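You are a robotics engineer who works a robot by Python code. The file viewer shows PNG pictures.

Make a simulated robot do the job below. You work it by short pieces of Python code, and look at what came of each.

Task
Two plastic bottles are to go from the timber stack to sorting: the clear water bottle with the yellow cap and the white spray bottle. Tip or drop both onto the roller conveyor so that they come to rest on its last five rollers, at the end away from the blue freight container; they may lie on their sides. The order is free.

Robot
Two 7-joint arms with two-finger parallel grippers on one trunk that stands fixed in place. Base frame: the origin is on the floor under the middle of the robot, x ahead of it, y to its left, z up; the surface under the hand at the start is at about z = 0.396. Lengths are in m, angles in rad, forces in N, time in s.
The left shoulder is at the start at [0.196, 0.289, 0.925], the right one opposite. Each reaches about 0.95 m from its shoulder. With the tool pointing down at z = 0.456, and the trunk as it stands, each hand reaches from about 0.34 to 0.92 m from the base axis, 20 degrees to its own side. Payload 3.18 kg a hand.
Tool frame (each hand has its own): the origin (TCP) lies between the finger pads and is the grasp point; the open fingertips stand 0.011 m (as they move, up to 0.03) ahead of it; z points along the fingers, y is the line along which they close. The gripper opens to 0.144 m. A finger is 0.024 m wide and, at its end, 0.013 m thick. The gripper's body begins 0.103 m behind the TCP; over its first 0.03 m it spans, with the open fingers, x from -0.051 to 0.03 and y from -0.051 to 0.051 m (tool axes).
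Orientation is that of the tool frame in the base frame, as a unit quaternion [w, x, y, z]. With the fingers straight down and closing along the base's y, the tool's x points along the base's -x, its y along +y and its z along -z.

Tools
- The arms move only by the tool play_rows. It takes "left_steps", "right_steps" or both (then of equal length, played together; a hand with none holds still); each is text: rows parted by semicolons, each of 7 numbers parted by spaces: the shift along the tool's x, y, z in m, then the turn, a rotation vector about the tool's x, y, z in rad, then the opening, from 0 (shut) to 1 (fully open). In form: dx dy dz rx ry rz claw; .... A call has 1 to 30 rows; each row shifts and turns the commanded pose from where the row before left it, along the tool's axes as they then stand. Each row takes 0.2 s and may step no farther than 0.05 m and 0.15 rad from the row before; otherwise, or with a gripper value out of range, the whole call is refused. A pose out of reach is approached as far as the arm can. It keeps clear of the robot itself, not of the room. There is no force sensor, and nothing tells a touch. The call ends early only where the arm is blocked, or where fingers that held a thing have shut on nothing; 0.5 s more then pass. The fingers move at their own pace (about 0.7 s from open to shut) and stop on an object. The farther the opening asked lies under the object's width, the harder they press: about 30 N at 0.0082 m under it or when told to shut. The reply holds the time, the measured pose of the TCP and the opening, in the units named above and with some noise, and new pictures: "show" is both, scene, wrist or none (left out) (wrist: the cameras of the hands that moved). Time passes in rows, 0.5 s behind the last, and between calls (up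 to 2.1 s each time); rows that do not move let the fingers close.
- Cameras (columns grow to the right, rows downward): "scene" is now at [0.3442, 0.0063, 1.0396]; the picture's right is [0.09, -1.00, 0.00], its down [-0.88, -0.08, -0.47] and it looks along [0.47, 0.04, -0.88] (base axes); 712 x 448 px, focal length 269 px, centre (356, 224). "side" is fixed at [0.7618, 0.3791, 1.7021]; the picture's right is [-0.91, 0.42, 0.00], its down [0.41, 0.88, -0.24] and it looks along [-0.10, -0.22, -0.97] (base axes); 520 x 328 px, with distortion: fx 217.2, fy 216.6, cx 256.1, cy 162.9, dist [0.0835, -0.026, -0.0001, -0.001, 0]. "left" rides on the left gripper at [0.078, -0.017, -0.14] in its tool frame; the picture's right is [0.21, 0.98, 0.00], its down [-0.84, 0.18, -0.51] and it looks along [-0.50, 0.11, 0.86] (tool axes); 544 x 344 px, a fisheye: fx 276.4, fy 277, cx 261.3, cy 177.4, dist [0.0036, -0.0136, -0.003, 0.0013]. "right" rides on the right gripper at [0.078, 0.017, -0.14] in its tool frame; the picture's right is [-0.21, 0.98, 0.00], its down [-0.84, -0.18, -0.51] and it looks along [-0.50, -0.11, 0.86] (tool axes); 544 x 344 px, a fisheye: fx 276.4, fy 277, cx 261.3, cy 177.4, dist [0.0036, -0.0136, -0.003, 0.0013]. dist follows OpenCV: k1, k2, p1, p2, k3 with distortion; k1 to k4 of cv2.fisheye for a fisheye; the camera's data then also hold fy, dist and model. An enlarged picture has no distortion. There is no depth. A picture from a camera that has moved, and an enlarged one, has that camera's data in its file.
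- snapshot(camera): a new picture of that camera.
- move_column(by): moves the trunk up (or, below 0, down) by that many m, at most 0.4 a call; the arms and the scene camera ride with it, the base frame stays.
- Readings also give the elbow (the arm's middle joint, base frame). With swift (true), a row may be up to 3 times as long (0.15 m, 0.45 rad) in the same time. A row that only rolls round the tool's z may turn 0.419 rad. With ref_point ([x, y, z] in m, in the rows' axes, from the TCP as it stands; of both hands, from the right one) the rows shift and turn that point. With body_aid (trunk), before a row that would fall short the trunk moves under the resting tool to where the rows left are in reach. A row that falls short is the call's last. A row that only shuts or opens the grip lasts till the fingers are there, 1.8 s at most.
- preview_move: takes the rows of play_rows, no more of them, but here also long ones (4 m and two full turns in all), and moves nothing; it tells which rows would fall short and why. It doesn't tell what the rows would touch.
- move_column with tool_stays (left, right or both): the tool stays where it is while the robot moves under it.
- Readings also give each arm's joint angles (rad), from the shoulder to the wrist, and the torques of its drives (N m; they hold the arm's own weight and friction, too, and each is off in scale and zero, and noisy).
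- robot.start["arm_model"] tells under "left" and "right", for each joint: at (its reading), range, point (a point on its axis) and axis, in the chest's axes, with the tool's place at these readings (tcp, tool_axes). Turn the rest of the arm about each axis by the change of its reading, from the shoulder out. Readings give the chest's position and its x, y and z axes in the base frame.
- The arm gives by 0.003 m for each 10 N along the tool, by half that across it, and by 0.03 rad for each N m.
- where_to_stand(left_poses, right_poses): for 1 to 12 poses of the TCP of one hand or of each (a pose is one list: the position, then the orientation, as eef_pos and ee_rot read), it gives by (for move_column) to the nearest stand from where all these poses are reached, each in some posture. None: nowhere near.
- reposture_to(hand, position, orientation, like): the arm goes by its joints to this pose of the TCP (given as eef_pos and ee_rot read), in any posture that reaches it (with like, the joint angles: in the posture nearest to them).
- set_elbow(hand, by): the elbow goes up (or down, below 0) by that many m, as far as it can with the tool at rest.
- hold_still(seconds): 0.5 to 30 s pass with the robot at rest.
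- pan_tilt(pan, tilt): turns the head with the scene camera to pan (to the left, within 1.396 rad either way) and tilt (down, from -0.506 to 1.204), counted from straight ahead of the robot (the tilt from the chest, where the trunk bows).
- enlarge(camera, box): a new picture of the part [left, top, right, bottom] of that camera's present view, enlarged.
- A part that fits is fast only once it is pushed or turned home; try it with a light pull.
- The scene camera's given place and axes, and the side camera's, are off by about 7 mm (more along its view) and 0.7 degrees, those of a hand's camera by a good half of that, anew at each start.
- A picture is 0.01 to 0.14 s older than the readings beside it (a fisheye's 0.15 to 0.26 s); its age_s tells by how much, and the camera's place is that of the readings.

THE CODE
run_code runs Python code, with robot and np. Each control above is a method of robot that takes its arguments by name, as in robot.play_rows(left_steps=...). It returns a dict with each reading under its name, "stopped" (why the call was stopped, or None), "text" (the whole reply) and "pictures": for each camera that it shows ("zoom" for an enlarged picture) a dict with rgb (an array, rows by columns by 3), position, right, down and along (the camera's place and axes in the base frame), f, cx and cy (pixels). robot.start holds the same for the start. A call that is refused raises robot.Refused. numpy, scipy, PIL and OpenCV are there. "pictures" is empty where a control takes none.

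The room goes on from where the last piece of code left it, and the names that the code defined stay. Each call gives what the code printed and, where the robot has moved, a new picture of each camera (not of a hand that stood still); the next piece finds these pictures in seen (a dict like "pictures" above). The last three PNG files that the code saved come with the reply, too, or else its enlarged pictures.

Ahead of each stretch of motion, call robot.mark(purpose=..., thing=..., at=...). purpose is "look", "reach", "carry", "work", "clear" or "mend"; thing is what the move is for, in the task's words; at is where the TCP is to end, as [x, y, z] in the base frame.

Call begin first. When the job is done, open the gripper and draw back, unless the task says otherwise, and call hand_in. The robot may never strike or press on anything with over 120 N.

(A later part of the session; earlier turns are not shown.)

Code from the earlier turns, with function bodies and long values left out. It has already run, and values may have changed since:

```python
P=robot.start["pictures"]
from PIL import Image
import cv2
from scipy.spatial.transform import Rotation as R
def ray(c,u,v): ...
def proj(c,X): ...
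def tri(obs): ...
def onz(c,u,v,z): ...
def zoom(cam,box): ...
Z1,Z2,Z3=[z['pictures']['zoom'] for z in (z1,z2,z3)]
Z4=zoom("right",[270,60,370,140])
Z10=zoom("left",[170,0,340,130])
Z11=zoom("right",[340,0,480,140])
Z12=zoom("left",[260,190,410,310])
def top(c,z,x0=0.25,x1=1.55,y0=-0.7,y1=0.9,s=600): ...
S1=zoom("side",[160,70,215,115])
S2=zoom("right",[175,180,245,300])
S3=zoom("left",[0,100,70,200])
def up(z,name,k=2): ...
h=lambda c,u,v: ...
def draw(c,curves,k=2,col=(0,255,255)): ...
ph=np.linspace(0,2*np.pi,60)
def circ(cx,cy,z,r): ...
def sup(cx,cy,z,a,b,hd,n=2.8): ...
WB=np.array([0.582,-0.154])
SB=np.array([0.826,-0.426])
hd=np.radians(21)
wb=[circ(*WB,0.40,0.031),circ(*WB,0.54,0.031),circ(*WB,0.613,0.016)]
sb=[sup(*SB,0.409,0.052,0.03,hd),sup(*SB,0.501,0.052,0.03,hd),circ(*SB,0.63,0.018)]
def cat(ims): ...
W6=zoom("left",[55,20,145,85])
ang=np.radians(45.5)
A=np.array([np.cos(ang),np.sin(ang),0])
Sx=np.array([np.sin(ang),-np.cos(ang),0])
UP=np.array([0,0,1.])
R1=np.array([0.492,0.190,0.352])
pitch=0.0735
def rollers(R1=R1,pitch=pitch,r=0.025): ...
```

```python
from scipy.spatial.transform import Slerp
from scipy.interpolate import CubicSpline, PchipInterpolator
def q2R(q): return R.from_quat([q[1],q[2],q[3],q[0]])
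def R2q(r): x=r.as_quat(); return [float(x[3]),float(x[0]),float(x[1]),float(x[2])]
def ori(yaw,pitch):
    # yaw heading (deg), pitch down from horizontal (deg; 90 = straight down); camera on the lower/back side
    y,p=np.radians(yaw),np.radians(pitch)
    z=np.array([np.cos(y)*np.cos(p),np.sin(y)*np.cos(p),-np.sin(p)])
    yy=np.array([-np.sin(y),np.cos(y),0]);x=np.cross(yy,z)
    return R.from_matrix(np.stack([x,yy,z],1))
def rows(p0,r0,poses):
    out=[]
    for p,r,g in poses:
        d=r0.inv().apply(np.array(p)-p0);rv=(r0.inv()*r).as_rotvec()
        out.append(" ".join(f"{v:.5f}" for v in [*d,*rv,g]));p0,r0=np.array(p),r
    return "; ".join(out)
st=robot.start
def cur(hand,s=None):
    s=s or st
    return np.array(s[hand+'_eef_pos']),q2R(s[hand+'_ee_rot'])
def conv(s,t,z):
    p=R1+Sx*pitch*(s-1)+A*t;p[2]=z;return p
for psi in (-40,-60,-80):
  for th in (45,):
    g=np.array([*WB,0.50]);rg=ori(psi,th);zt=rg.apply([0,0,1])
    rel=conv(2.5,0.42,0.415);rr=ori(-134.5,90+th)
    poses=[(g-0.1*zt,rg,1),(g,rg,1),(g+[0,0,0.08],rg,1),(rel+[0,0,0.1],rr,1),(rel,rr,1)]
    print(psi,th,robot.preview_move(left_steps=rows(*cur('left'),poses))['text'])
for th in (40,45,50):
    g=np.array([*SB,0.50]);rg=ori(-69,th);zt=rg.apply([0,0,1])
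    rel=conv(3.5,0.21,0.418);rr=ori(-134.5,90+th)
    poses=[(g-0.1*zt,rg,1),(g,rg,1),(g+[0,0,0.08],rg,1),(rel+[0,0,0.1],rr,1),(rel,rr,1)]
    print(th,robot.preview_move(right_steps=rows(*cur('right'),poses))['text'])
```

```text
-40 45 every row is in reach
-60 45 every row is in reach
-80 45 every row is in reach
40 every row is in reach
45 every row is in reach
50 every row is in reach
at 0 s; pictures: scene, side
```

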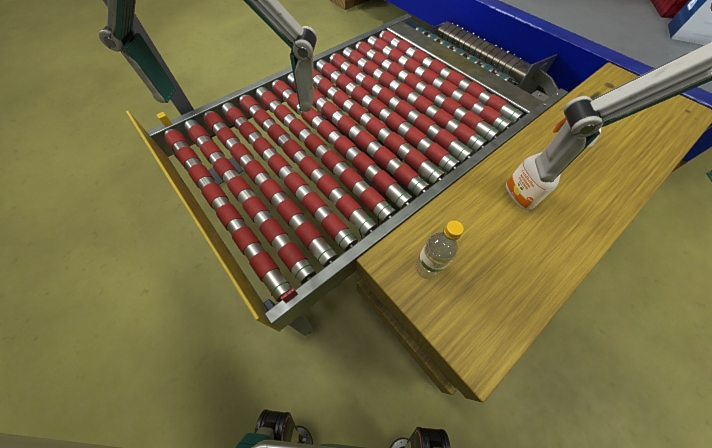

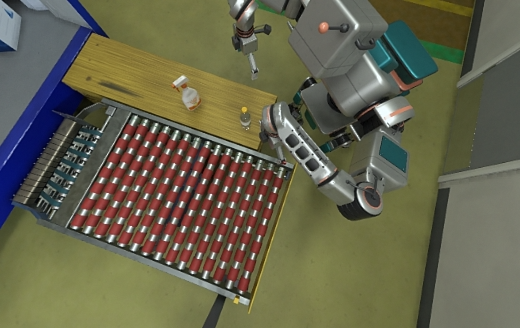

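```python
AM=robot.start['arm_model']
def fk(hand,q,s=None):
    s=s or st
    m=AM[hand];C=np.array(s['chest axes']).T;c=np.array(s['chest position'])
    Rm=np.eye(3);t=np.zeros(3);pts=[];axs=[]
    for i in range(7):
        p=np.array(m['point'][i]);a=np.array(m['axis'][i]);a=a/np.linalg.norm(a)
        pts.append(Rm@p+t);axs.append(Rm@a)
        Ri=R.from_rotvec(a*(q[i]-m['at'][i])).as_matrix()
        t=t+Rm@(p-Ri@p);Rm=Rm@Ri
    tcp=Rm@np.array(m['tcp'])+t;T=Rm@np.array(m['tool_axes']).T
    return C@tcp+c,R.from_matrix(C@T),np.array(pts)@C.T+c,np.array(axs)@C.T
def ik(hand,q,p,r):
    q=np.array(q,float)
    for _ in range(60):
        tp,tr,pts,axs=fk(hand,q)
        e=np.r_[p-tp,0.3*(r*tr.inv()).as_rotvec()]
        if np.linalg.norm(e)<1e-4:break
        J=np.r_[np.cross(axs,tp-pts).T,0.3*axs.T]
        q+=J.T@np.linalg.solve(J@J.T+1e-4*np.eye(6),e)*0.7
        rg=np.array(AM[hand]['range']);q=np.clip(q,rg[:,0],rg[:,1])
    return q,np.linalg.norm(e)
def path(keys,vmax=0.04,wmax=0.125,ease=True):
    # keys: list of (pos,rot,grip); smooth through them, resampled to row limits
    ps=np.array([k[0] for k in keys],float);rs=R.concatenate([k[1] for k in keys]);gs=[k[2] for k in keys]
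    d=[max(np.linalg.norm(ps[i+1]-ps[i])/vmax,(rs[i].inv()*rs[i+1]).magnitude()/wmax,1e-3) for i in range(len(keys)-1)]
    u=np.r_[0,np.cumsum(d)]
    cs=PchipInterpolator(u,ps);sl=Slerp(u,rs)
    uu=np.linspace(0,u[-1],600);pp=cs(uu);rr=sl(uu)
    c=np.r_[0,np.cumsum(np.maximum(np.linalg.norm(np.diff(pp,axis=0),axis=1)/vmax,(rr[:-1].inv()*rr[1:]).magnitude()/wmax))]
    n=int(np.ceil(c[-1]+(1.2 if ease else 0)))
    w=np.ones(n)
    if ease and n>=3: w[0]=0.5;w[-1]=0.4
    cc=np.cumsum(w)/w.sum()*c[-1]
    us=np.clip(np.interp(cc,c,uu),0,u[-1])
    return [(cs(x),sl(x),float(np.interp(x,u,gs))) for x in us]
def sim(hand,poses,q=None,verbose=False):
    q=np.array(st[hand+'_joint angles']) if q is None else q
    Q=[q];E=[]
    for p,r,g in poses:
        q,e=ik(hand,q,p,r);Q.append(q);E.append(e)
        if verbose: print(np.round(p,3),np.round(q,2),np.round(fk(hand,q)[2][3],2),round(e,4))
    Q=np.array(Q);dq=abs(np.diff(Q,axis=0))
    print(' n',len(poses),'travel',np.round(dq.sum(0),2),'maxstep',round(dq.max(),2),'err',round(max(E),4),'end',np.round(q,2))
    return q
print(fk('left',st['left_joint angles'])[0])
for psi in (-30,-50,-70,-90):
  for th in (35,45):
    print(psi,th)
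    g=np.array([*WB,0.50]);rg=ori(psi,th);zt=rg.apply([0,0,1])
    rel=conv(2.5,0.42,0.415);rr=ori(-134.5,90+th)
    q=sim('left',path([(*cur('left'),1),(g-0.1*zt,rg,1),(g,rg,1)]))
    q=sim('left',path([(g,rg,0),(g+[0,0,0.06],rg,0),(rel+[0,0,0.08],rr,0),(rel,rr,0)]),q)
for th in (35,40,45,50):
    print('right',th)
    g=np.array([*SB,0.50]);rg=ori(-69,th);zt=rg.apply([0,0,1])
    rel=conv(3.5,0.21,0.418);rr=ori(-134.5,90+th)
    q=sim('right',path([(*cur('right'),1),(g-0.1*zt,rg,1),(g,rg,1)]))
    q=sim('right',path([(g,rg,0),(g+[0,0,0.06],rg,0),(rel+[0,0,0.08],rr,0),(rel,rr,0)]),q)
```

```text
[0.5885 0.1554 0.8585]
-30 35
 n 15 travel [0.69 0.8  0.77 1.02 2.06 0.83 0.76] maxstep 0.19 err 0.0001 end [ 2.18 -0.19 -2.26  1.79  0.63 -1.57  2.54]
 n 25 travel [1.14 0.74 0.51 1.18 1.23 1.46 3.49] maxstep 0.29 err 0.0001 end [ 2.29  0.31 -2.56  0.99  1.47 -0.84 -0.95]
-30 45
 n 14 travel [0.7  0.73 0.6  0.83 1.91 0.67 0.63] maxstep 0.19 err 0.0001 end [ 2.13 -0.12 -2.09  1.78  0.79 -1.48  2.26]
 n 25 travel [0.8  0.72 0.59 0.97 1.02 0.64 2.91] maxstep 0.19 err 0.0001 end [ 2.23  0.31 -2.51  1.04  1.2  -1.02 -0.65]
-50 35
 n 15 travel [0.97 0.44 0.5  1.1  2.42 0.96 0.47] maxstep 0.24 err 0.0001 end [ 1.87  0.17 -1.91  1.84  0.27 -1.1   1.69]
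 n 24 travel [1.22 0.46 0.78 1.09 1.78 0.94 2.69] maxstep 0.2 err 0.0001 end [ 2.29  0.31 -2.56  0.99  1.47 -0.84 -0.95]
-50 45
 n 14 travel [0.95 0.47 0.41 0.91 2.08 0.87 0.57] maxstep 0.22 err 0.0001 end [ 1.88  0.14 -1.81  1.82  0.61 -1.18  1.5 ]
 n 24 travel [0.79 0.62 0.53 0.99 1.4  0.42 2.28] maxstep 0.16 err 0.0001 end [ 2.13  0.4  -2.22  1.04  1.07 -1.15 -0.73]
-70 35
 n 16 travel [1.22 0.44 0.37 1.1  2.04 1.35 1.41] maxstep 0.19 err 0.0001 end [ 1.62  0.31 -1.53  1.77  0.65 -0.71  0.61]
 n 24 travel [0.85 0.54 0.49 1.02 1.55 0.83 1.82] maxstep 0.14 err 0.0001 end [ 2.06  0.48 -1.95  0.99  1.18 -1.14 -1.05]
-70 45
 n 16 travel [1.17 0.39 0.32 0.92 1.81 1.07 1.41] maxstep 0.18 err 0.0001 end [ 1.66  0.24 -1.49  1.77  0.88 -0.99  0.62]
 n 24 travel [0.67 0.58 0.43 0.93 1.39 0.91 1.64] maxstep 0.11 err 0.0001 end [ 1.97  0.48 -1.85  1.04  0.9  -1.28 -0.85]
-90 35
 n 18 travel [1.33 0.64 0.49 1.04 1.45 1.18 2.4 ] maxstep 0.25 err 0.0001 end [ 1.5   0.26 -1.24  1.6   1.44 -0.88 -0.38]
 n 23 travel [0.64 0.52 0.33 0.85 1.08 1.14 1.27] maxstep 0.13 err 0.0001 end [ 1.88  0.51 -1.54  0.99  0.99 -1.29 -1.15]
-90 45
 n 18 travel [1.29 0.51 0.46 0.88 1.34 0.94 2.16] maxstep 0.22 err 0.0001 end [ 1.54  0.2  -1.23  1.61  1.36 -1.12 -0.13]
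 n 23 travel [0.58 0.59 0.39 0.78 1.2  1.12 1.22] maxstep 0.13 err 0.0001 end [ 1.84  0.49 -1.59  1.04  0.78 -1.35 -0.95]
right 35
 n 16 travel [0.49 0.62 0.85 1.08 0.89 0.53 1.19] maxstep 0.15 err 0.0001 end [ 2.2   0.37 -2.14  1.12 -2.86  1.78 -1.38]
 n 24 travel [0.78 0.93 1.02 0.91 0.53 1.13 1.52] maxstep 0.15 err 0.0001 end [ 1.68 -0.36 -1.16  0.59 -2.8   0.87 -0.06]
right 40
 n 16 travel [0.5  0.53 0.76 1.05 0.89 0.54 1.13] maxstep 0.13 err 0.0001 end [ 2.18  0.43 -2.03  1.15 -2.86  1.76 -1.45]
 n 24 travel [0.78 0.93 0.93 0.79 0.5  1.18 1.68] maxstep 0.17 err 0.0001 end [ 1.64 -0.29 -1.21  0.71 -2.82  0.79  0.05]
right 45
 n 16 travel [0.53 0.44 0.66 1.03 0.89 0.55 1.06] maxstep 0.12 err 0.0001 end [ 2.15  0.48 -1.91  1.16 -2.86  1.75 -1.52]
 n 24 travel [0.74 0.91 0.9  0.74 0.46 1.28 1.92] maxstep 0.21 err 0.0001 end [ 1.65 -0.23 -1.33  0.78 -2.83  0.67  0.23]
right 50
 n 15 travel [0.57 0.36 0.55 1.03 0.9  0.56 0.97] maxstep 0.12 err 0.0001 end [ 2.11  0.53 -1.79  1.17 -2.86  1.74 -1.6 ]
 n 24 travel [0.72 0.9  1.1  0.76 0.4  1.43 2.34] maxstep 0.32 err 0.004 end [ 1.72 -0.18 -1.58  0.82 -2.86  0.52  0.62]
at 0 s; pictures: none, as the robot has not moved
```

```python
RZ0=zoom("scene",[270,220,370,300])
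TH=42
gW=np.array([*WB,0.495]);rgW=ori(-60,TH);zt=rgW.apply([0,0,1])
poses=path([(*cur('left'),1),(gW-0.11*zt,rgW,1),(gW,rgW,1)])
txt=rows(*cur('left'),poses)
pv=robot.preview_move(left_steps=txt)['text'];print(len(poses),pv)
if pv.startswith('every'):
    robot.mark(purpose="reach",thing="clear water bottle with the yellow cap",at=gW.tolist())
    st=robot.play_rows(left_steps=txt);print(st['text'])
    cmdL=(gW,rgW)
```

```text
15 every row is in reach
t: 3.6
left_eef_pos: [0.5819, -0.1543, 0.494]
left_ee_rot: [0.353, 0.456, 0.791, -0.202]
left_opening: 0.1437
left_joint angles: [1.681, 0.236, -1.602, 1.805, 0.595, -1.004, 1.019]
left_joint torques: [18.85, -2.58, 10.78, 6.27, -0.84, 0.74, 0.17]
left_elbow: [0.4734, 0.3427, 0.6929]
right_eef_pos: [0.5203, -0.2351, 0.8538]
right_ee_rot: [0.0, 0.0, 1.0, 0.0]
right_opening: 0.1433
right_joint angles: [2.677, 0.873, -1.326, 2.199, -1.974, 2.306, -2.58]
right_joint torques: [16.89, -2.18, 8.5, -3.81, 0.2, 0.1, 0.0]
right_elbow: [0.4417, -0.5465, 1.0058]
left joints allow a turn about the tool's z of: [2.094, -1.92]
trunk travel left (down, up): [-0.02, 0.35]
chest position: [0.1818, -0.0, 0.9398]
chest axes: [[0.6876, 0.0, -0.7261], [0.0, 1.0, 0.0], [0.7261, 0.0, 0.6876]]
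head pan, tilt: [0.093, 1.082]
at 4 s; pictures: scene, left, side, 025_zoom.png
```

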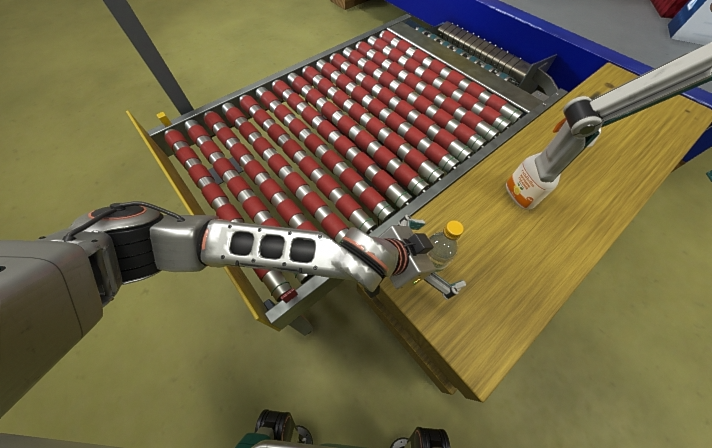

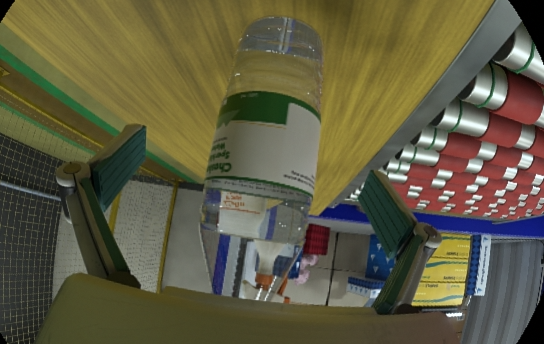

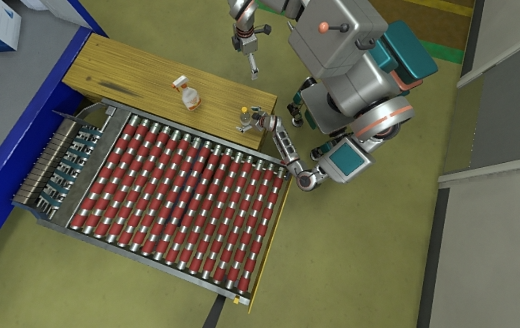

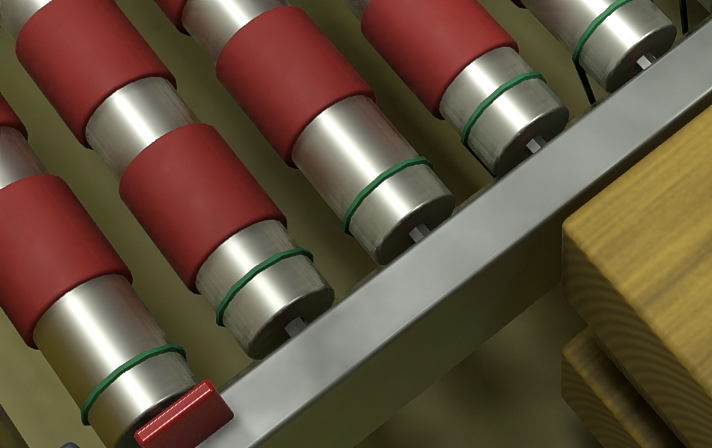

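```python
wb=[circ(*WB,0.398,0.031),circ(*WB,0.495,0.031),circ(*WB,0.54,0.031)]
def rollers(R1=R1,pitch=pitch,r=0.025,n=10):
    out=[]
    for i in range(n):
        o=R1+Sx*pitch*i
        out.append(o+r*(np.outer(np.cos(ph),Sx)+np.outer(np.sin(ph),UP)))
    return out
Image.fromarray(draw(seen['left'],wb+rollers()[4:],2)).save('o1.png')
RZ1=zoom("scene",[270,220,370,300]);up(RZ1,'o2.png',1)
z=zoom("side",[215,90,300,150]);up(z,'o3.png',2)
```

```text
at 4 s; pictures: o1.png, o2.png, o3.png
```

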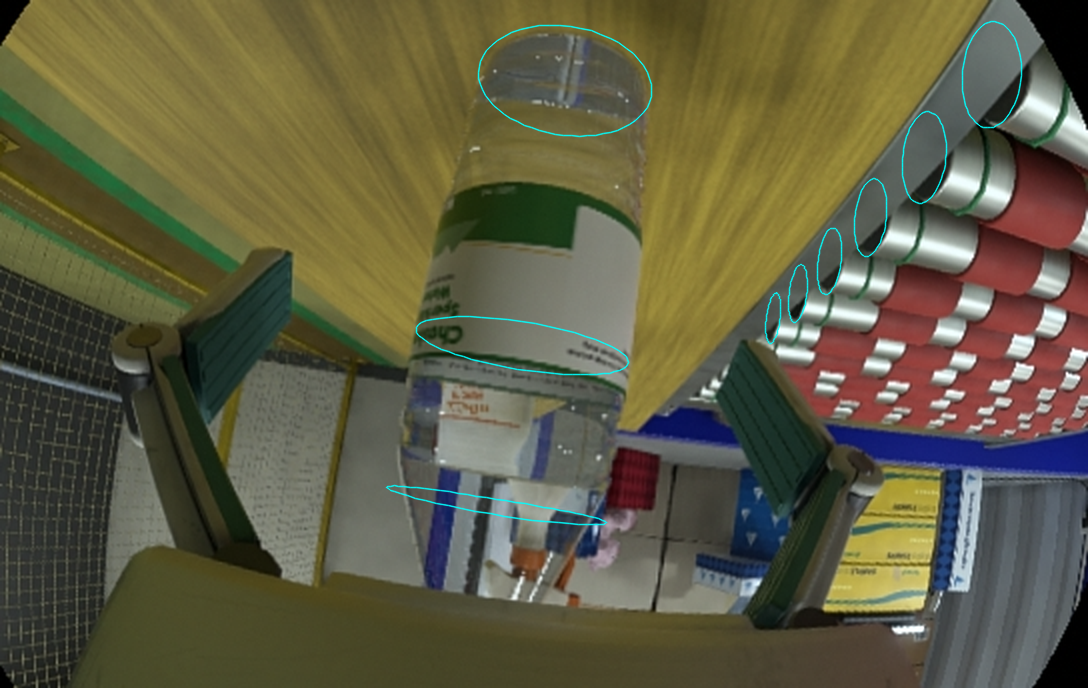

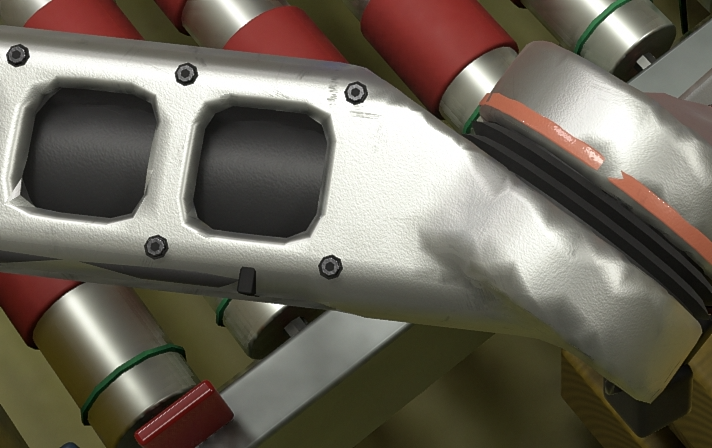

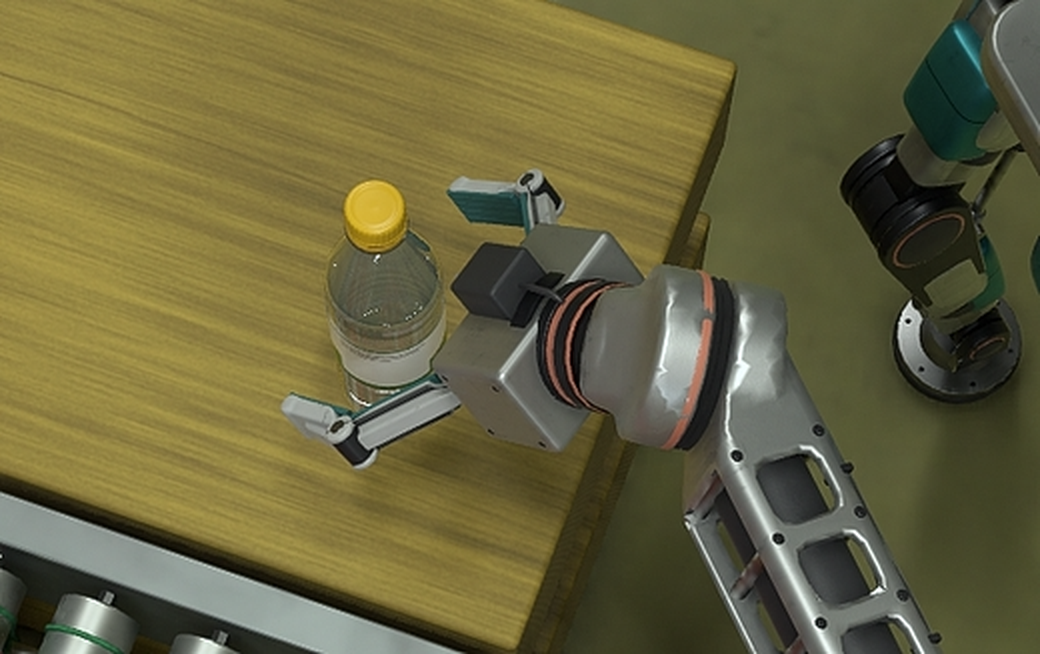

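```python
L2=zoom("left",[400,20,544,170])
def rings(R1,pitch,ts,r=0.025,rng=range(3,9)):
    out=[]
    for i in rng:
        for t in ts:
            o=R1+Sx*pitch*i+A*t
            out.append(o+r*(np.outer(np.cos(ph),Sx)+np.outer(np.sin(ph),UP)))
    return out
c0=P['left']['position']
ims=[]
for z in (0.352,0.360,0.368):
    k=(c0[2]-z)/(c0[2]-0.352)
    Rk=c0+(R1-c0)*k
    print(z,Rk,pitch*k)
    ims.append(draw(L2,rings(Rk,pitch*k,[0.026],0.0245*k),1))
Image.fromarray(cat(ims)).save('o1.png')
Image.fromarray(draw(Z10,rings(R1,pitch,[0.026],0.0245,range(6)),2)).save('o2.png')
```

```text
0.352 [0.492 0.19  0.352] 0.0735
0.36 [0.4922 0.1894 0.36  ] 0.0725863890615289
0.368 [0.4925 0.1887 0.368 ] 0.07167277812305779
at 4 s; pictures: o1.png, o2.png
```

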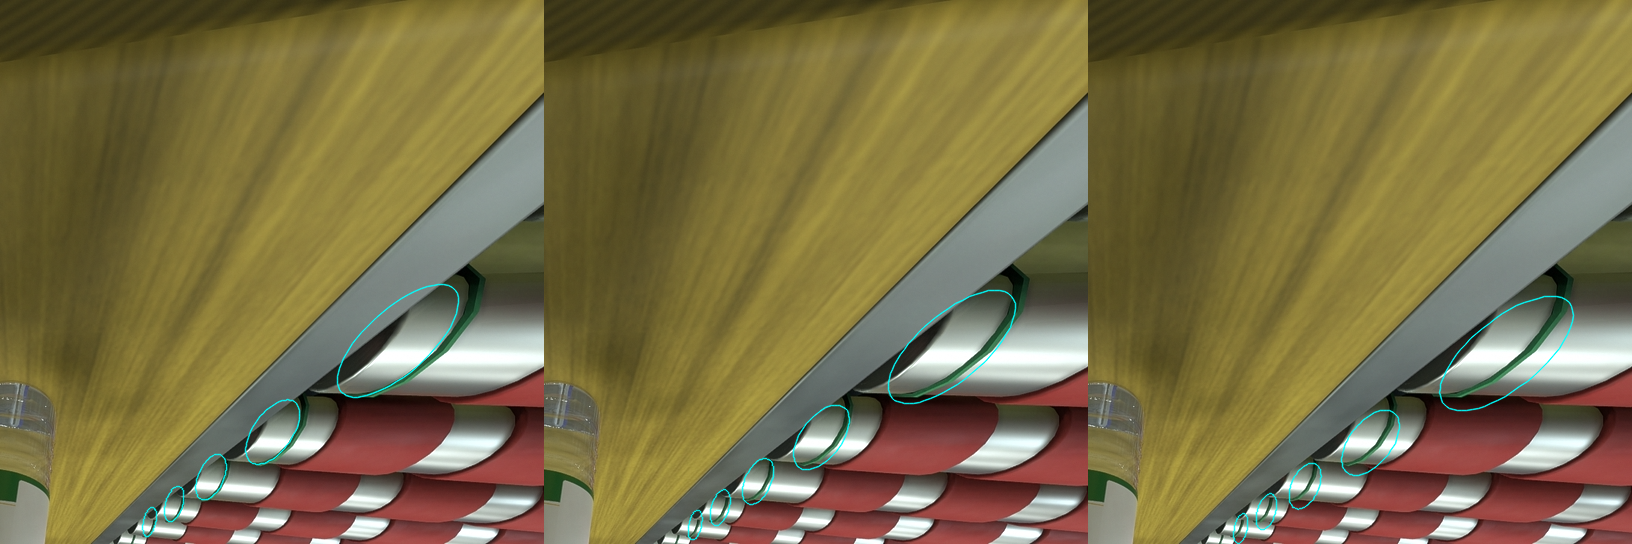

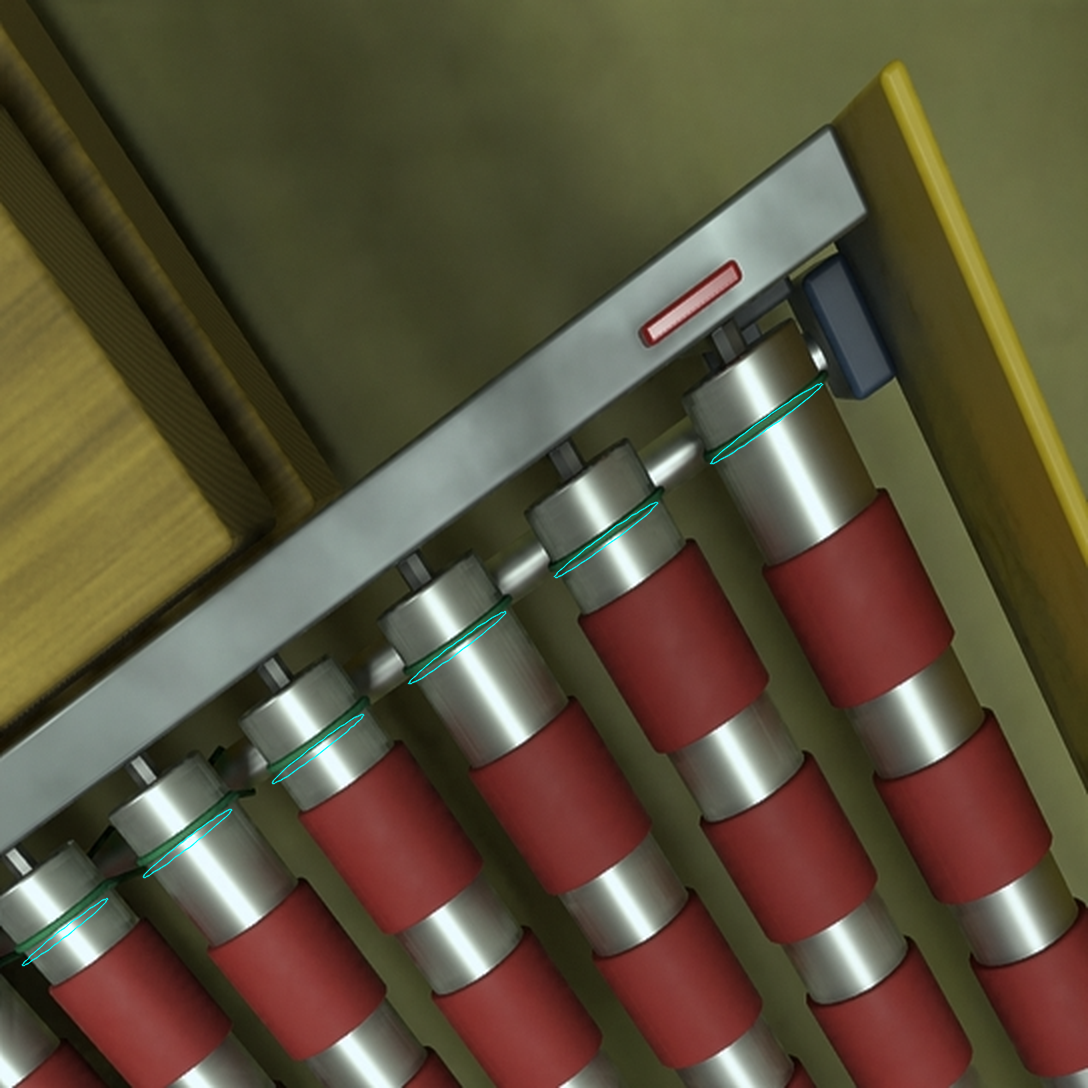

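```python
R1=np.array([0.4922,0.1894,0.360]);pitch=0.0728
ang=np.radians(45.2);A=np.array([np.cos(ang),np.sin(ang),0]);Sx=np.array([np.sin(ang),-np.cos(ang),0])
La=zoom("left",[465,55,515,115])
robot.mark(purpose="reach",thing="clear water bottle with the yellow cap",at=gW.tolist())
st=robot.play_rows(left_steps="0 0 0 0 0 0 0.33");print(st['text'])
Lb=zoom("left",[465,55,515,115])
Image.fromarray(cat([np.array(La['rgb']),np.array(Lb['rgb'])])).save('o1.png')
Image.fromarray(cat([np.array(RZ0['rgb'])[260:448,20:220],np.array(RZ1['rgb'])[260:448,20:220]])).resize((1200,564),Image.LANCZOS).save('o2.png')
```

```text
t: 4.8
left_eef_pos: [0.5824, -0.1541, 0.4938]
left_ee_rot: [0.354, 0.456, 0.791, -0.203]
left_opening: 0.0604
left_joint angles: [1.681, 0.236, -1.602, 1.805, 0.592, -1.005, 1.019]
left_joint torques: [16.89, -2.21, 9.91, 7.11, -0.37, 1.03, 0.27]
left_elbow: [0.4734, 0.3427, 0.6929]
right_eef_pos: [0.5203, -0.2349, 0.8537]
right_ee_rot: [0.0, 0.0, 1.0, 0.0]
right_opening: 0.1438
right_joint angles: [2.677, 0.873, -1.326, 2.199, -1.974, 2.304, -2.58]
right_joint torques: [17.63, -2.65, 8.5, -3.5, 0.09, 0.13, 0.08]
right_elbow: [0.4417, -0.5465, 1.0058]
left joints allow a turn about the tool's z of: [2.094, -1.92]
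trunk travel left (down, up): [-0.02, 0.35]
chest position: [0.1818, -0.0, 0.9399]
chest axes: [[0.6876, 0.0, -0.7261], [0.0, 1.0, 0.0], [0.7261, 0.0, 0.6876]]
head pan, tilt: [0.093, 1.082]
at 5 s; pictures: scene, left, side, o1.png, o2.png
```

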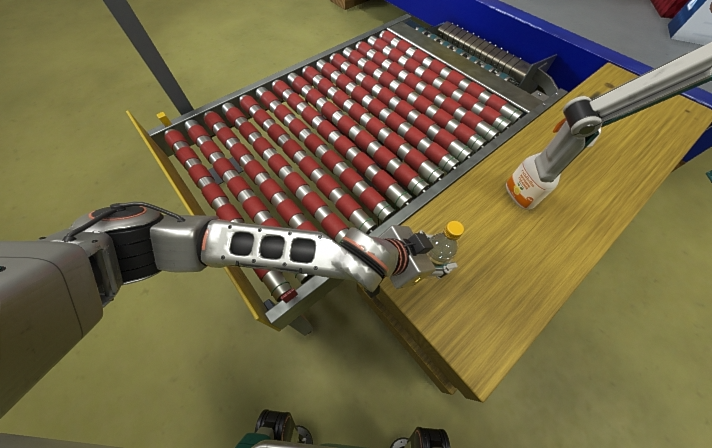

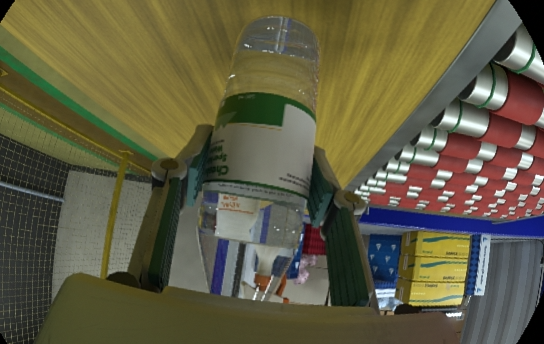

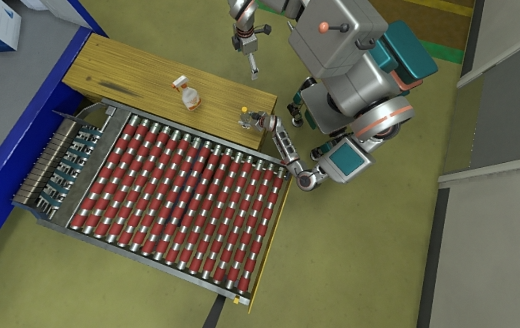

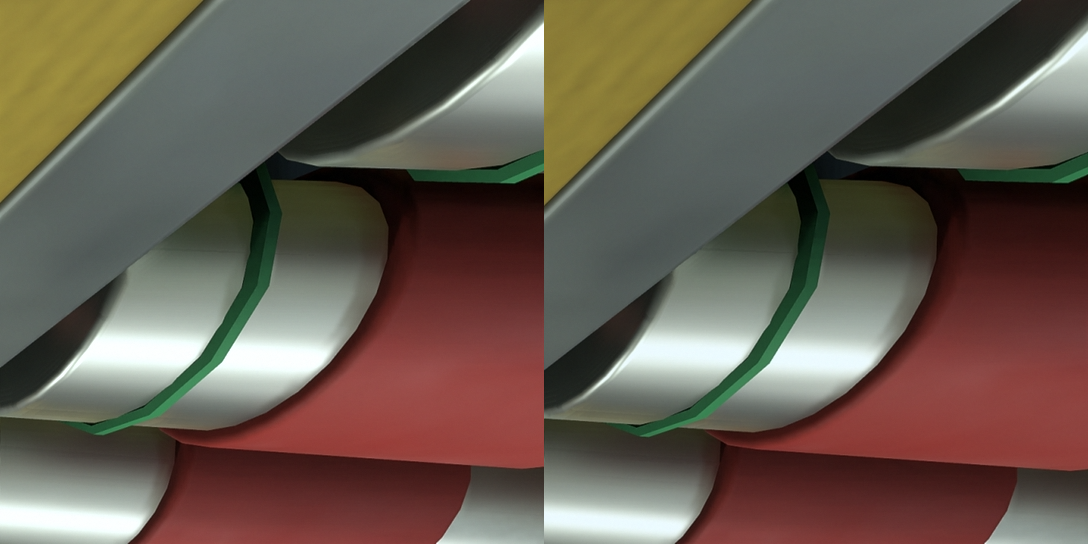

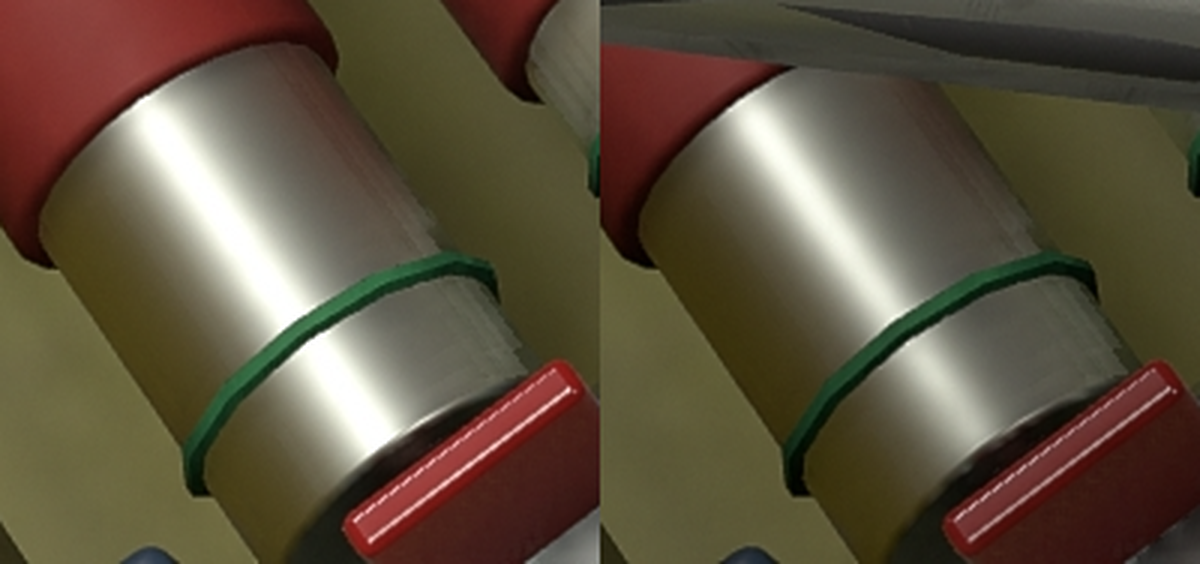

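```python
relW=conv(2.5,0.43,0.423);rrW=ori(np.degrees(ang)-180,90+TH)
G=0.33
mid=gW+(relW-gW)*0.04;mid[2]=gW[2]+0.055
pre=relW+(gW-relW)*0.04;pre[2]=relW[2]+0.06
poses=path([(gW,rgW,G),(mid,rgW,G),(pre,rrW,G),(relW,rrW,G)])
body=np.concatenate([circ(*WB,0.396,0.031),circ(*WB,0.54,0.031),circ(*WB,0.613,0.016)])
loc=rgW.inv().apply(body-gW)
print([round(float((r.apply(loc)+p)[:,2].min()),3) for p,r,g in poses])
txt=rows(gW,rgW,poses)
pv=robot.preview_move(left_steps=txt)['text'];print(len(poses),pv,relW)
if pv.startswith('every'):
    robot.mark(purpose="carry",thing="clear water bottle with the yellow cap",at=relW.tolist())
    st=robot.play_rows(left_steps=txt);print(st['text'])
```

```text
[0.415, 0.45, 0.448, 0.446, 0.444, 0.444, 0.443, 0.444, 0.444, 0.445, 0.446, 0.448, 0.449, 0.45, 0.452, 0.453, 0.453, 0.453, 0.444, 0.407, 0.392]
21 every row is in reach [0.8727 0.4176 0.423 ]
t: 9.5
left_eef_pos: [0.8722, 0.4181, 0.423]
left_ee_rot: [-0.138, 0.862, 0.358, 0.331]
left_opening: 0.0598
left_joint angles: [2.084, 0.464, -2.037, 1.03, 1.058, -1.169, -0.885]
left_joint torques: [29.81, 3.49, 8.25, -1.98, -1.59, -0.59, 0.21]
left_elbow: [0.5155, 0.427, 0.8104]
right_eef_pos: [0.5205, -0.2348, 0.8539]
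right_ee_rot: [0.0, 0.0, 1.0, 0.0]
right_opening: 0.1438
right_joint angles: [2.679, 0.873, -1.326, 2.199, -1.974, 2.306, -2.58]
right_joint torques: [17.74, -2.61, 7.88, -4.17, 0.14, -0.01, 0.01]
right_elbow: [0.4417, -0.5465, 1.0058]
left joints allow a turn about the tool's z of: [2.094, -5.061]
trunk travel left (down, up): [-0.02, 0.35]
chest position: [0.1822, 0.0001, 0.9396]
chest axes: [[0.6869, -0.0001, -0.7267], [0.0, 1.0, -0.0002], [0.7267, 0.0001, 0.6869]]
head pan, tilt: [0.093, 1.082]
at 9 s; pictures: scene, left, side
```

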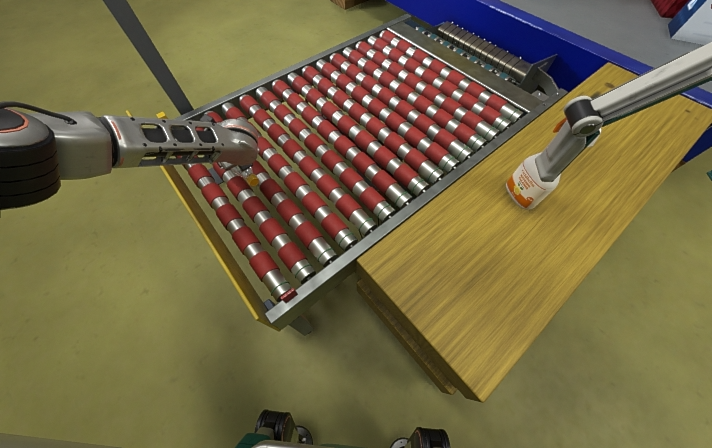

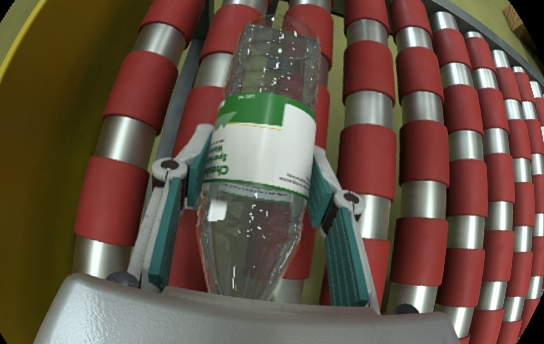

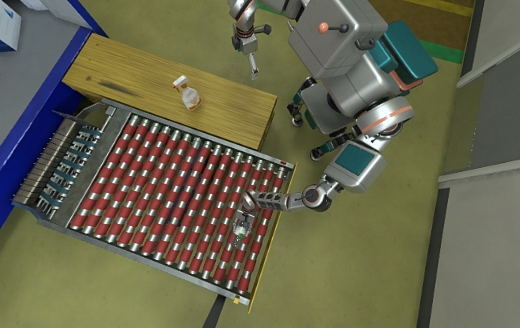

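```python
def edges(c,R1,r=0.026,n=6,t0=0.0,t1=0.73):
    out=[]
    for i in range(n):
        o=R1+Sx*pitch*i
        d=np.array(c['position'])-o;d-=A*(d@A);L=np.linalg.norm(d);d/=L;e=np.cross(A,d)
        for sg in (-1,1):
            off=r*(d*r/L+sg*e*np.sqrt(1-(r/L)**2))
            out.append(o+off+np.outer(np.linspace(t0,t1,40),A))
    return out
Image.fromarray(draw(seen['left'],edges(seen['left'],R1,t0=0.33),2)).save('o1.png')
```

```text
at 9 s; pictures: o1.png
```

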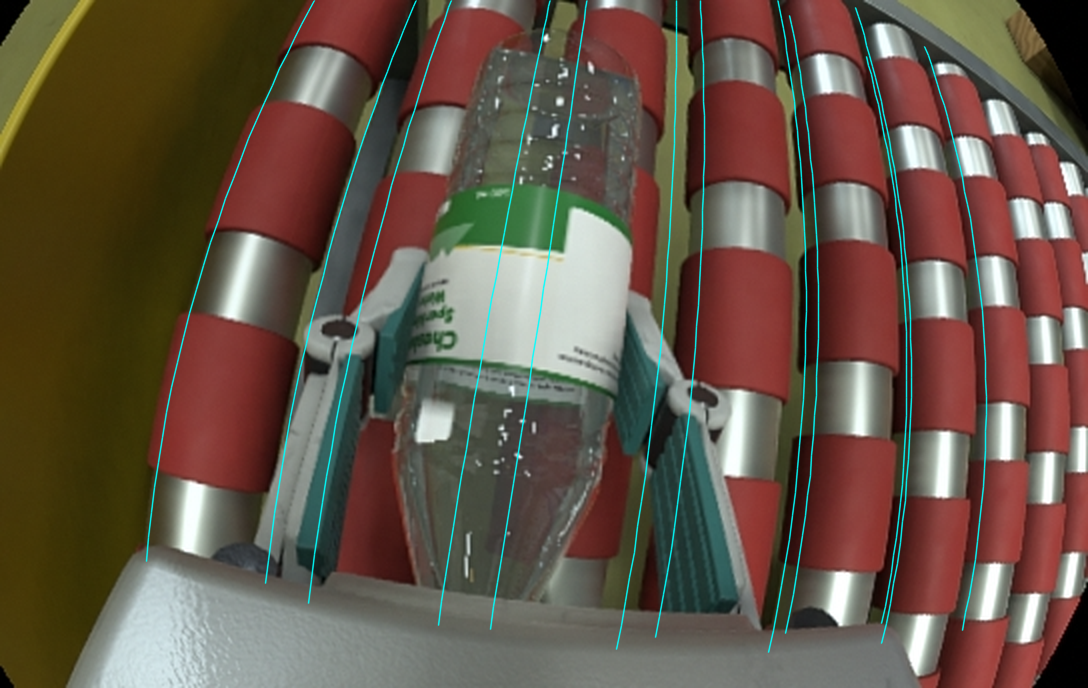

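```python
parkL=np.array([0.76,0.49,0.62]);zt=rrW.apply([0,0,1])
poses=[(relW,rrW,0.65)]+path([(relW,rrW,0.65),(relW-0.06*zt+[0,0,0.02],rrW,0.7),(parkL,rrW,1.0)])
txt=rows(relW,rrW,poses)
pv=robot.preview_move(left_steps=txt)['text'];print(len(poses),pv)
if pv.startswith('every'):
    robot.mark(purpose="clear",thing="clear water bottle with the yellow cap",at=parkL.tolist())
    st=robot.play_rows(left_steps=txt);print(st['text'])
```

```text
10 every row is in reach
t: 12.4
left_eef_pos: [0.7585, 0.4897, 0.6202]
left_ee_rot: [-0.137, 0.863, 0.357, 0.331]
left_opening: 0.142
left_joint angles: [2.491, 1.016, -2.046, 1.866, 1.225, -1.587, -0.792]
left_joint torques: [21.64, 0.9, 13.01, 1.57, -0.93, -0.45, 0.09]
left_elbow: [0.4114, 0.5821, 0.9343]
right_eef_pos: [0.5203, -0.2349, 0.8537]
right_ee_rot: [0.0, 0.0, 1.0, 0.0]
right_opening: 0.1436
right_joint angles: [2.676, 0.873, -1.326, 2.199, -1.974, 2.304, -2.578]
right_joint torques: [17.87, -3.81, 8.09, -3.42, 0.1, 0.18, 0.11]
right_elbow: [0.4417, -0.5465, 1.0058]
left joints allow a turn about the tool's z of: [2.269, -3.84]
trunk travel left (down, up): [-0.02, 0.35]
chest position: [0.1817, -0.0, 0.94]
chest axes: [[0.688, 0.0, -0.7258], [0.0, 1.0, 0.0], [0.7258, 0.0, 0.688]]
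head pan, tilt: [0.093, 1.082]
at 12 s; pictures: scene, left, side
```

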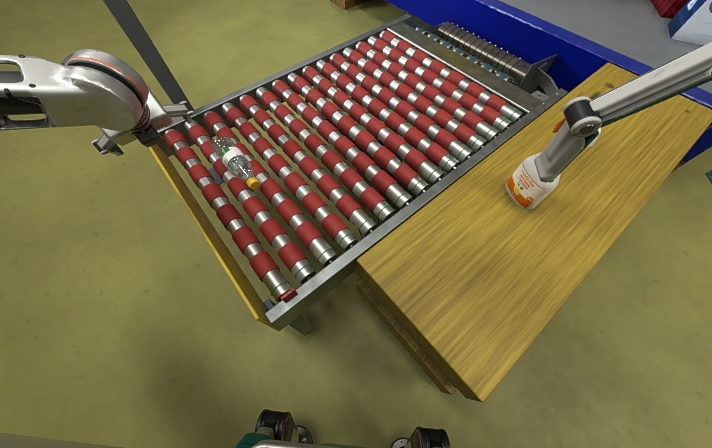

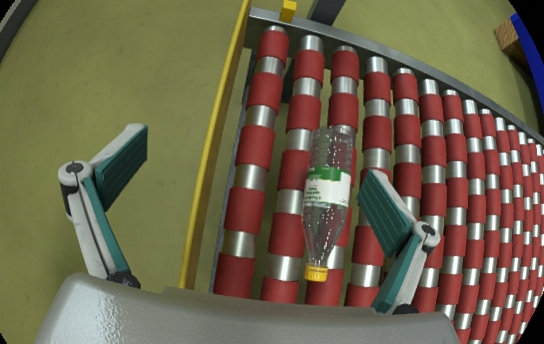

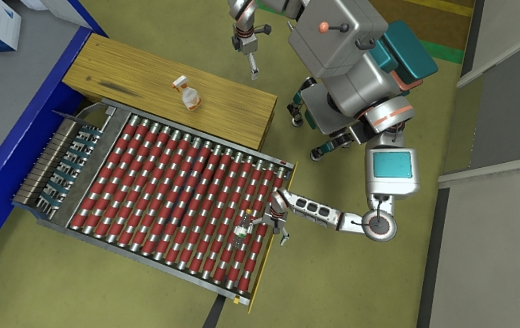

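```python
WA=zoom("left",[270,110,390,295])
gS=np.array([*SB,0.492]);rgS=ori(21-90,TH);zt=rgS.apply([0,0,1])
p0,r0=np.array([0.5203,-0.235,0.8538]),q2R([0,0,1,0])
poses=path([(p0,r0,1),(gS-0.14*zt,rgS,1),(gS-0.08*zt,rgS,1),(gS,rgS,1)])
# clearance check
from scipy.spatial import cKDTree
wv=np.array([np.cos(hd),np.sin(hd)])
bp=[sup(*SB,z,np.interp(z,[0.39,0.52,0.585,0.68],[0.052,0.052,0.018,0.018]),np.interp(z,[0.39,0.52,0.585,0.68],[0.03,0.03,0.018,0.018]),hd) for z in np.arange(0.396,0.63,0.005)]
bp+=[sup(*(SB+0.008*wv),z,0.052,0.016,hd,5) for z in np.arange(0.595,0.681,0.005)]
bp=np.concatenate(bp);T=cKDTree(bp)
gp=[[x,s*y,z] for x in(-0.012,0.012) for s in(-1,1) for y,z in [(0.072,0.011),(0.085,0.011),(0.072,-0.01),(0.072,-0.035),(0.105,-0.035),(0.06,-0.06),(0.045,-0.08)]]
gp+=[[x,y,-0.103] for x in (-0.051,0,0.03) for y in np.linspace(-0.051,0.051,7)]+[[-0.07,y,-0.135] for y in(-0.02,0,0.02)]
print([round(float(T.query(r.apply(gp)+p)[0].min()),3) for p,r,g in poses])
txt=rows(p0,r0,poses)
pv=robot.preview_move(right_steps=txt)['text'];print(len(poses),pv)
relS=conv(3.5,0.21,0.426);rrS=ori(np.degrees(ang)-180,90+TH)
pv2=robot.preview_move(right_steps=rows(p0,r0,poses+[(gS+[0,0,0.06],rgS,1),(relS+[0,0,0.06],rrS,1),(relS,rrS,1)]))['text'];print(pv2)
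ok=min(float(T.query(r.apply(gp)+p)[0].min()) for p,r,g in poses)>0.015
if ok and pv.startswith('every') and pv2.startswith('every'):
    robot.mark(purpose="reach",thing="white spray bottle",at=gS.tolist())
    st=robot.play_rows(right_steps=txt);print(st['text'])
```

```text
[0.305, 0.278, 0.252, 0.227, 0.204, 0.182, 0.161, 0.142, 0.127, 0.114, 0.102, 0.09, 0.071, 0.051, 0.026, 0.02, 0.02]
17 every row is in reach
every row is in reach
t: 16.5
left_eef_pos: [0.7586, 0.4897, 0.6203]
left_ee_rot: [-0.138, 0.862, 0.358, 0.33]
left_opening: 0.142
left_joint angles: [2.491, 1.014, -2.046, 1.864, 1.227, -1.588, -0.791]
left_joint torques: [20.74, 0.61, 12.72, 0.17, -1.11, -0.2, 0.19]
left_elbow: [0.4114, 0.5821, 0.9343]
right_eef_pos: [0.8258, -0.4272, 0.4923]
right_ee_rot: [0.335, 0.517, 0.754, -0.229]
right_opening: 0.1436
right_joint angles: [2.231, 0.41, -2.15, 1.14, -2.704, 1.648, -1.37]
right_joint torques: [27.42, 0.33, 7.41, -2.47, -0.67, 0.1, 0.01]
right_elbow: [0.5322, -0.4091, 0.8592]
right joints allow a turn about the tool's z of: [4.363, -1.745]
trunk travel left (down, up): [-0.02, 0.35]
chest position: [0.1817, -0.0001, 0.94]
chest axes: [[0.6879, 0.0, -0.7258], [0.0, 1.0, 0.0], [0.7258, -0.0001, 0.6879]]
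head pan, tilt: [0.093, 1.082]
at 16 s; pictures: scene, right, side, 042_zoom.png
```

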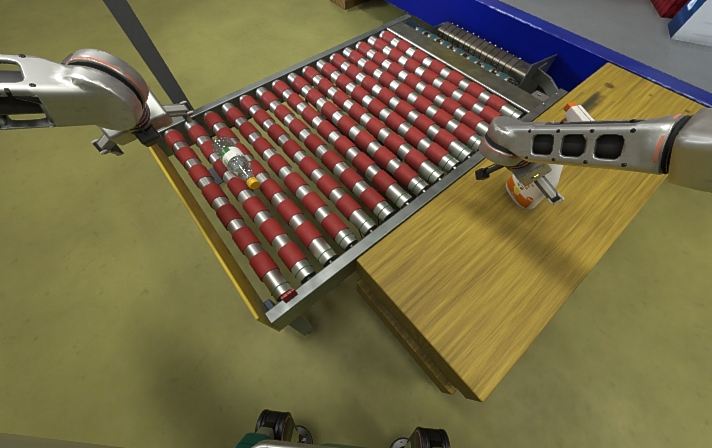

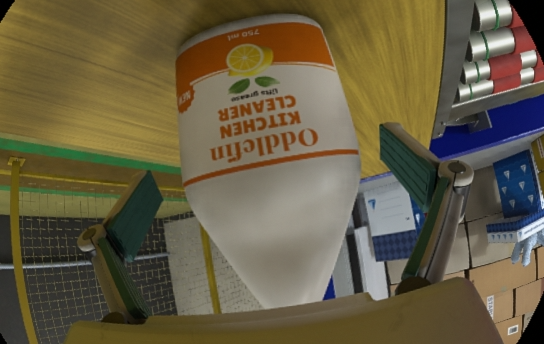

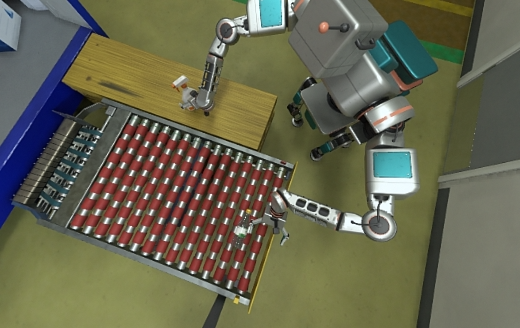

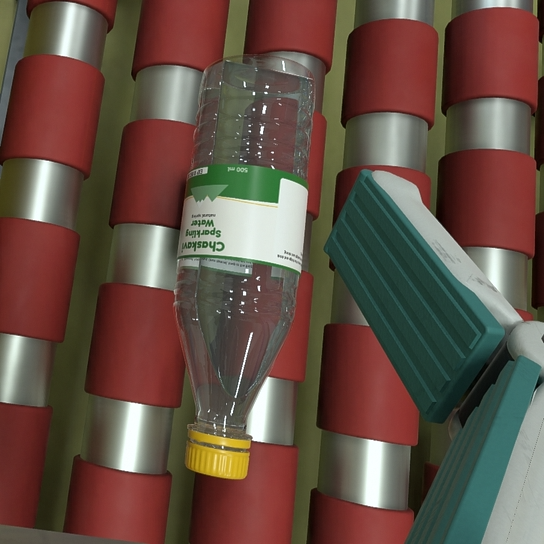

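```python
sb=[sup(*SB,0.409,0.052,0.03,hd),sup(*SB,0.501,0.052,0.03,hd)]
Image.fromarray(draw(seen['right'],sb,2)).save('o1.png')
WB2=zoom("left",[270,110,390,295])
Image.fromarray(cat([np.array(WA['rgb']),np.array(WB2['rgb'])])).save('o2.png')
z=zoom("side",[165,65,230,120]);up(z,'o3.png',2)
for u,v in((217,476),(260,62)):
    X=onz(WB2,u,v,0.402);print(X,'s',1+(X-R1)@Sx/pitch,'t',(X-R1)@A)
```

```text
[0.7848 0.3398 0.402 ] s 2.3961477530756685 t 0.3128554673893333
[0.9449 0.502  0.402 ] s 2.3869767683355008 t 0.5408153922833047
at 16 s; pictures: o1.png, o2.png, o3.png
```

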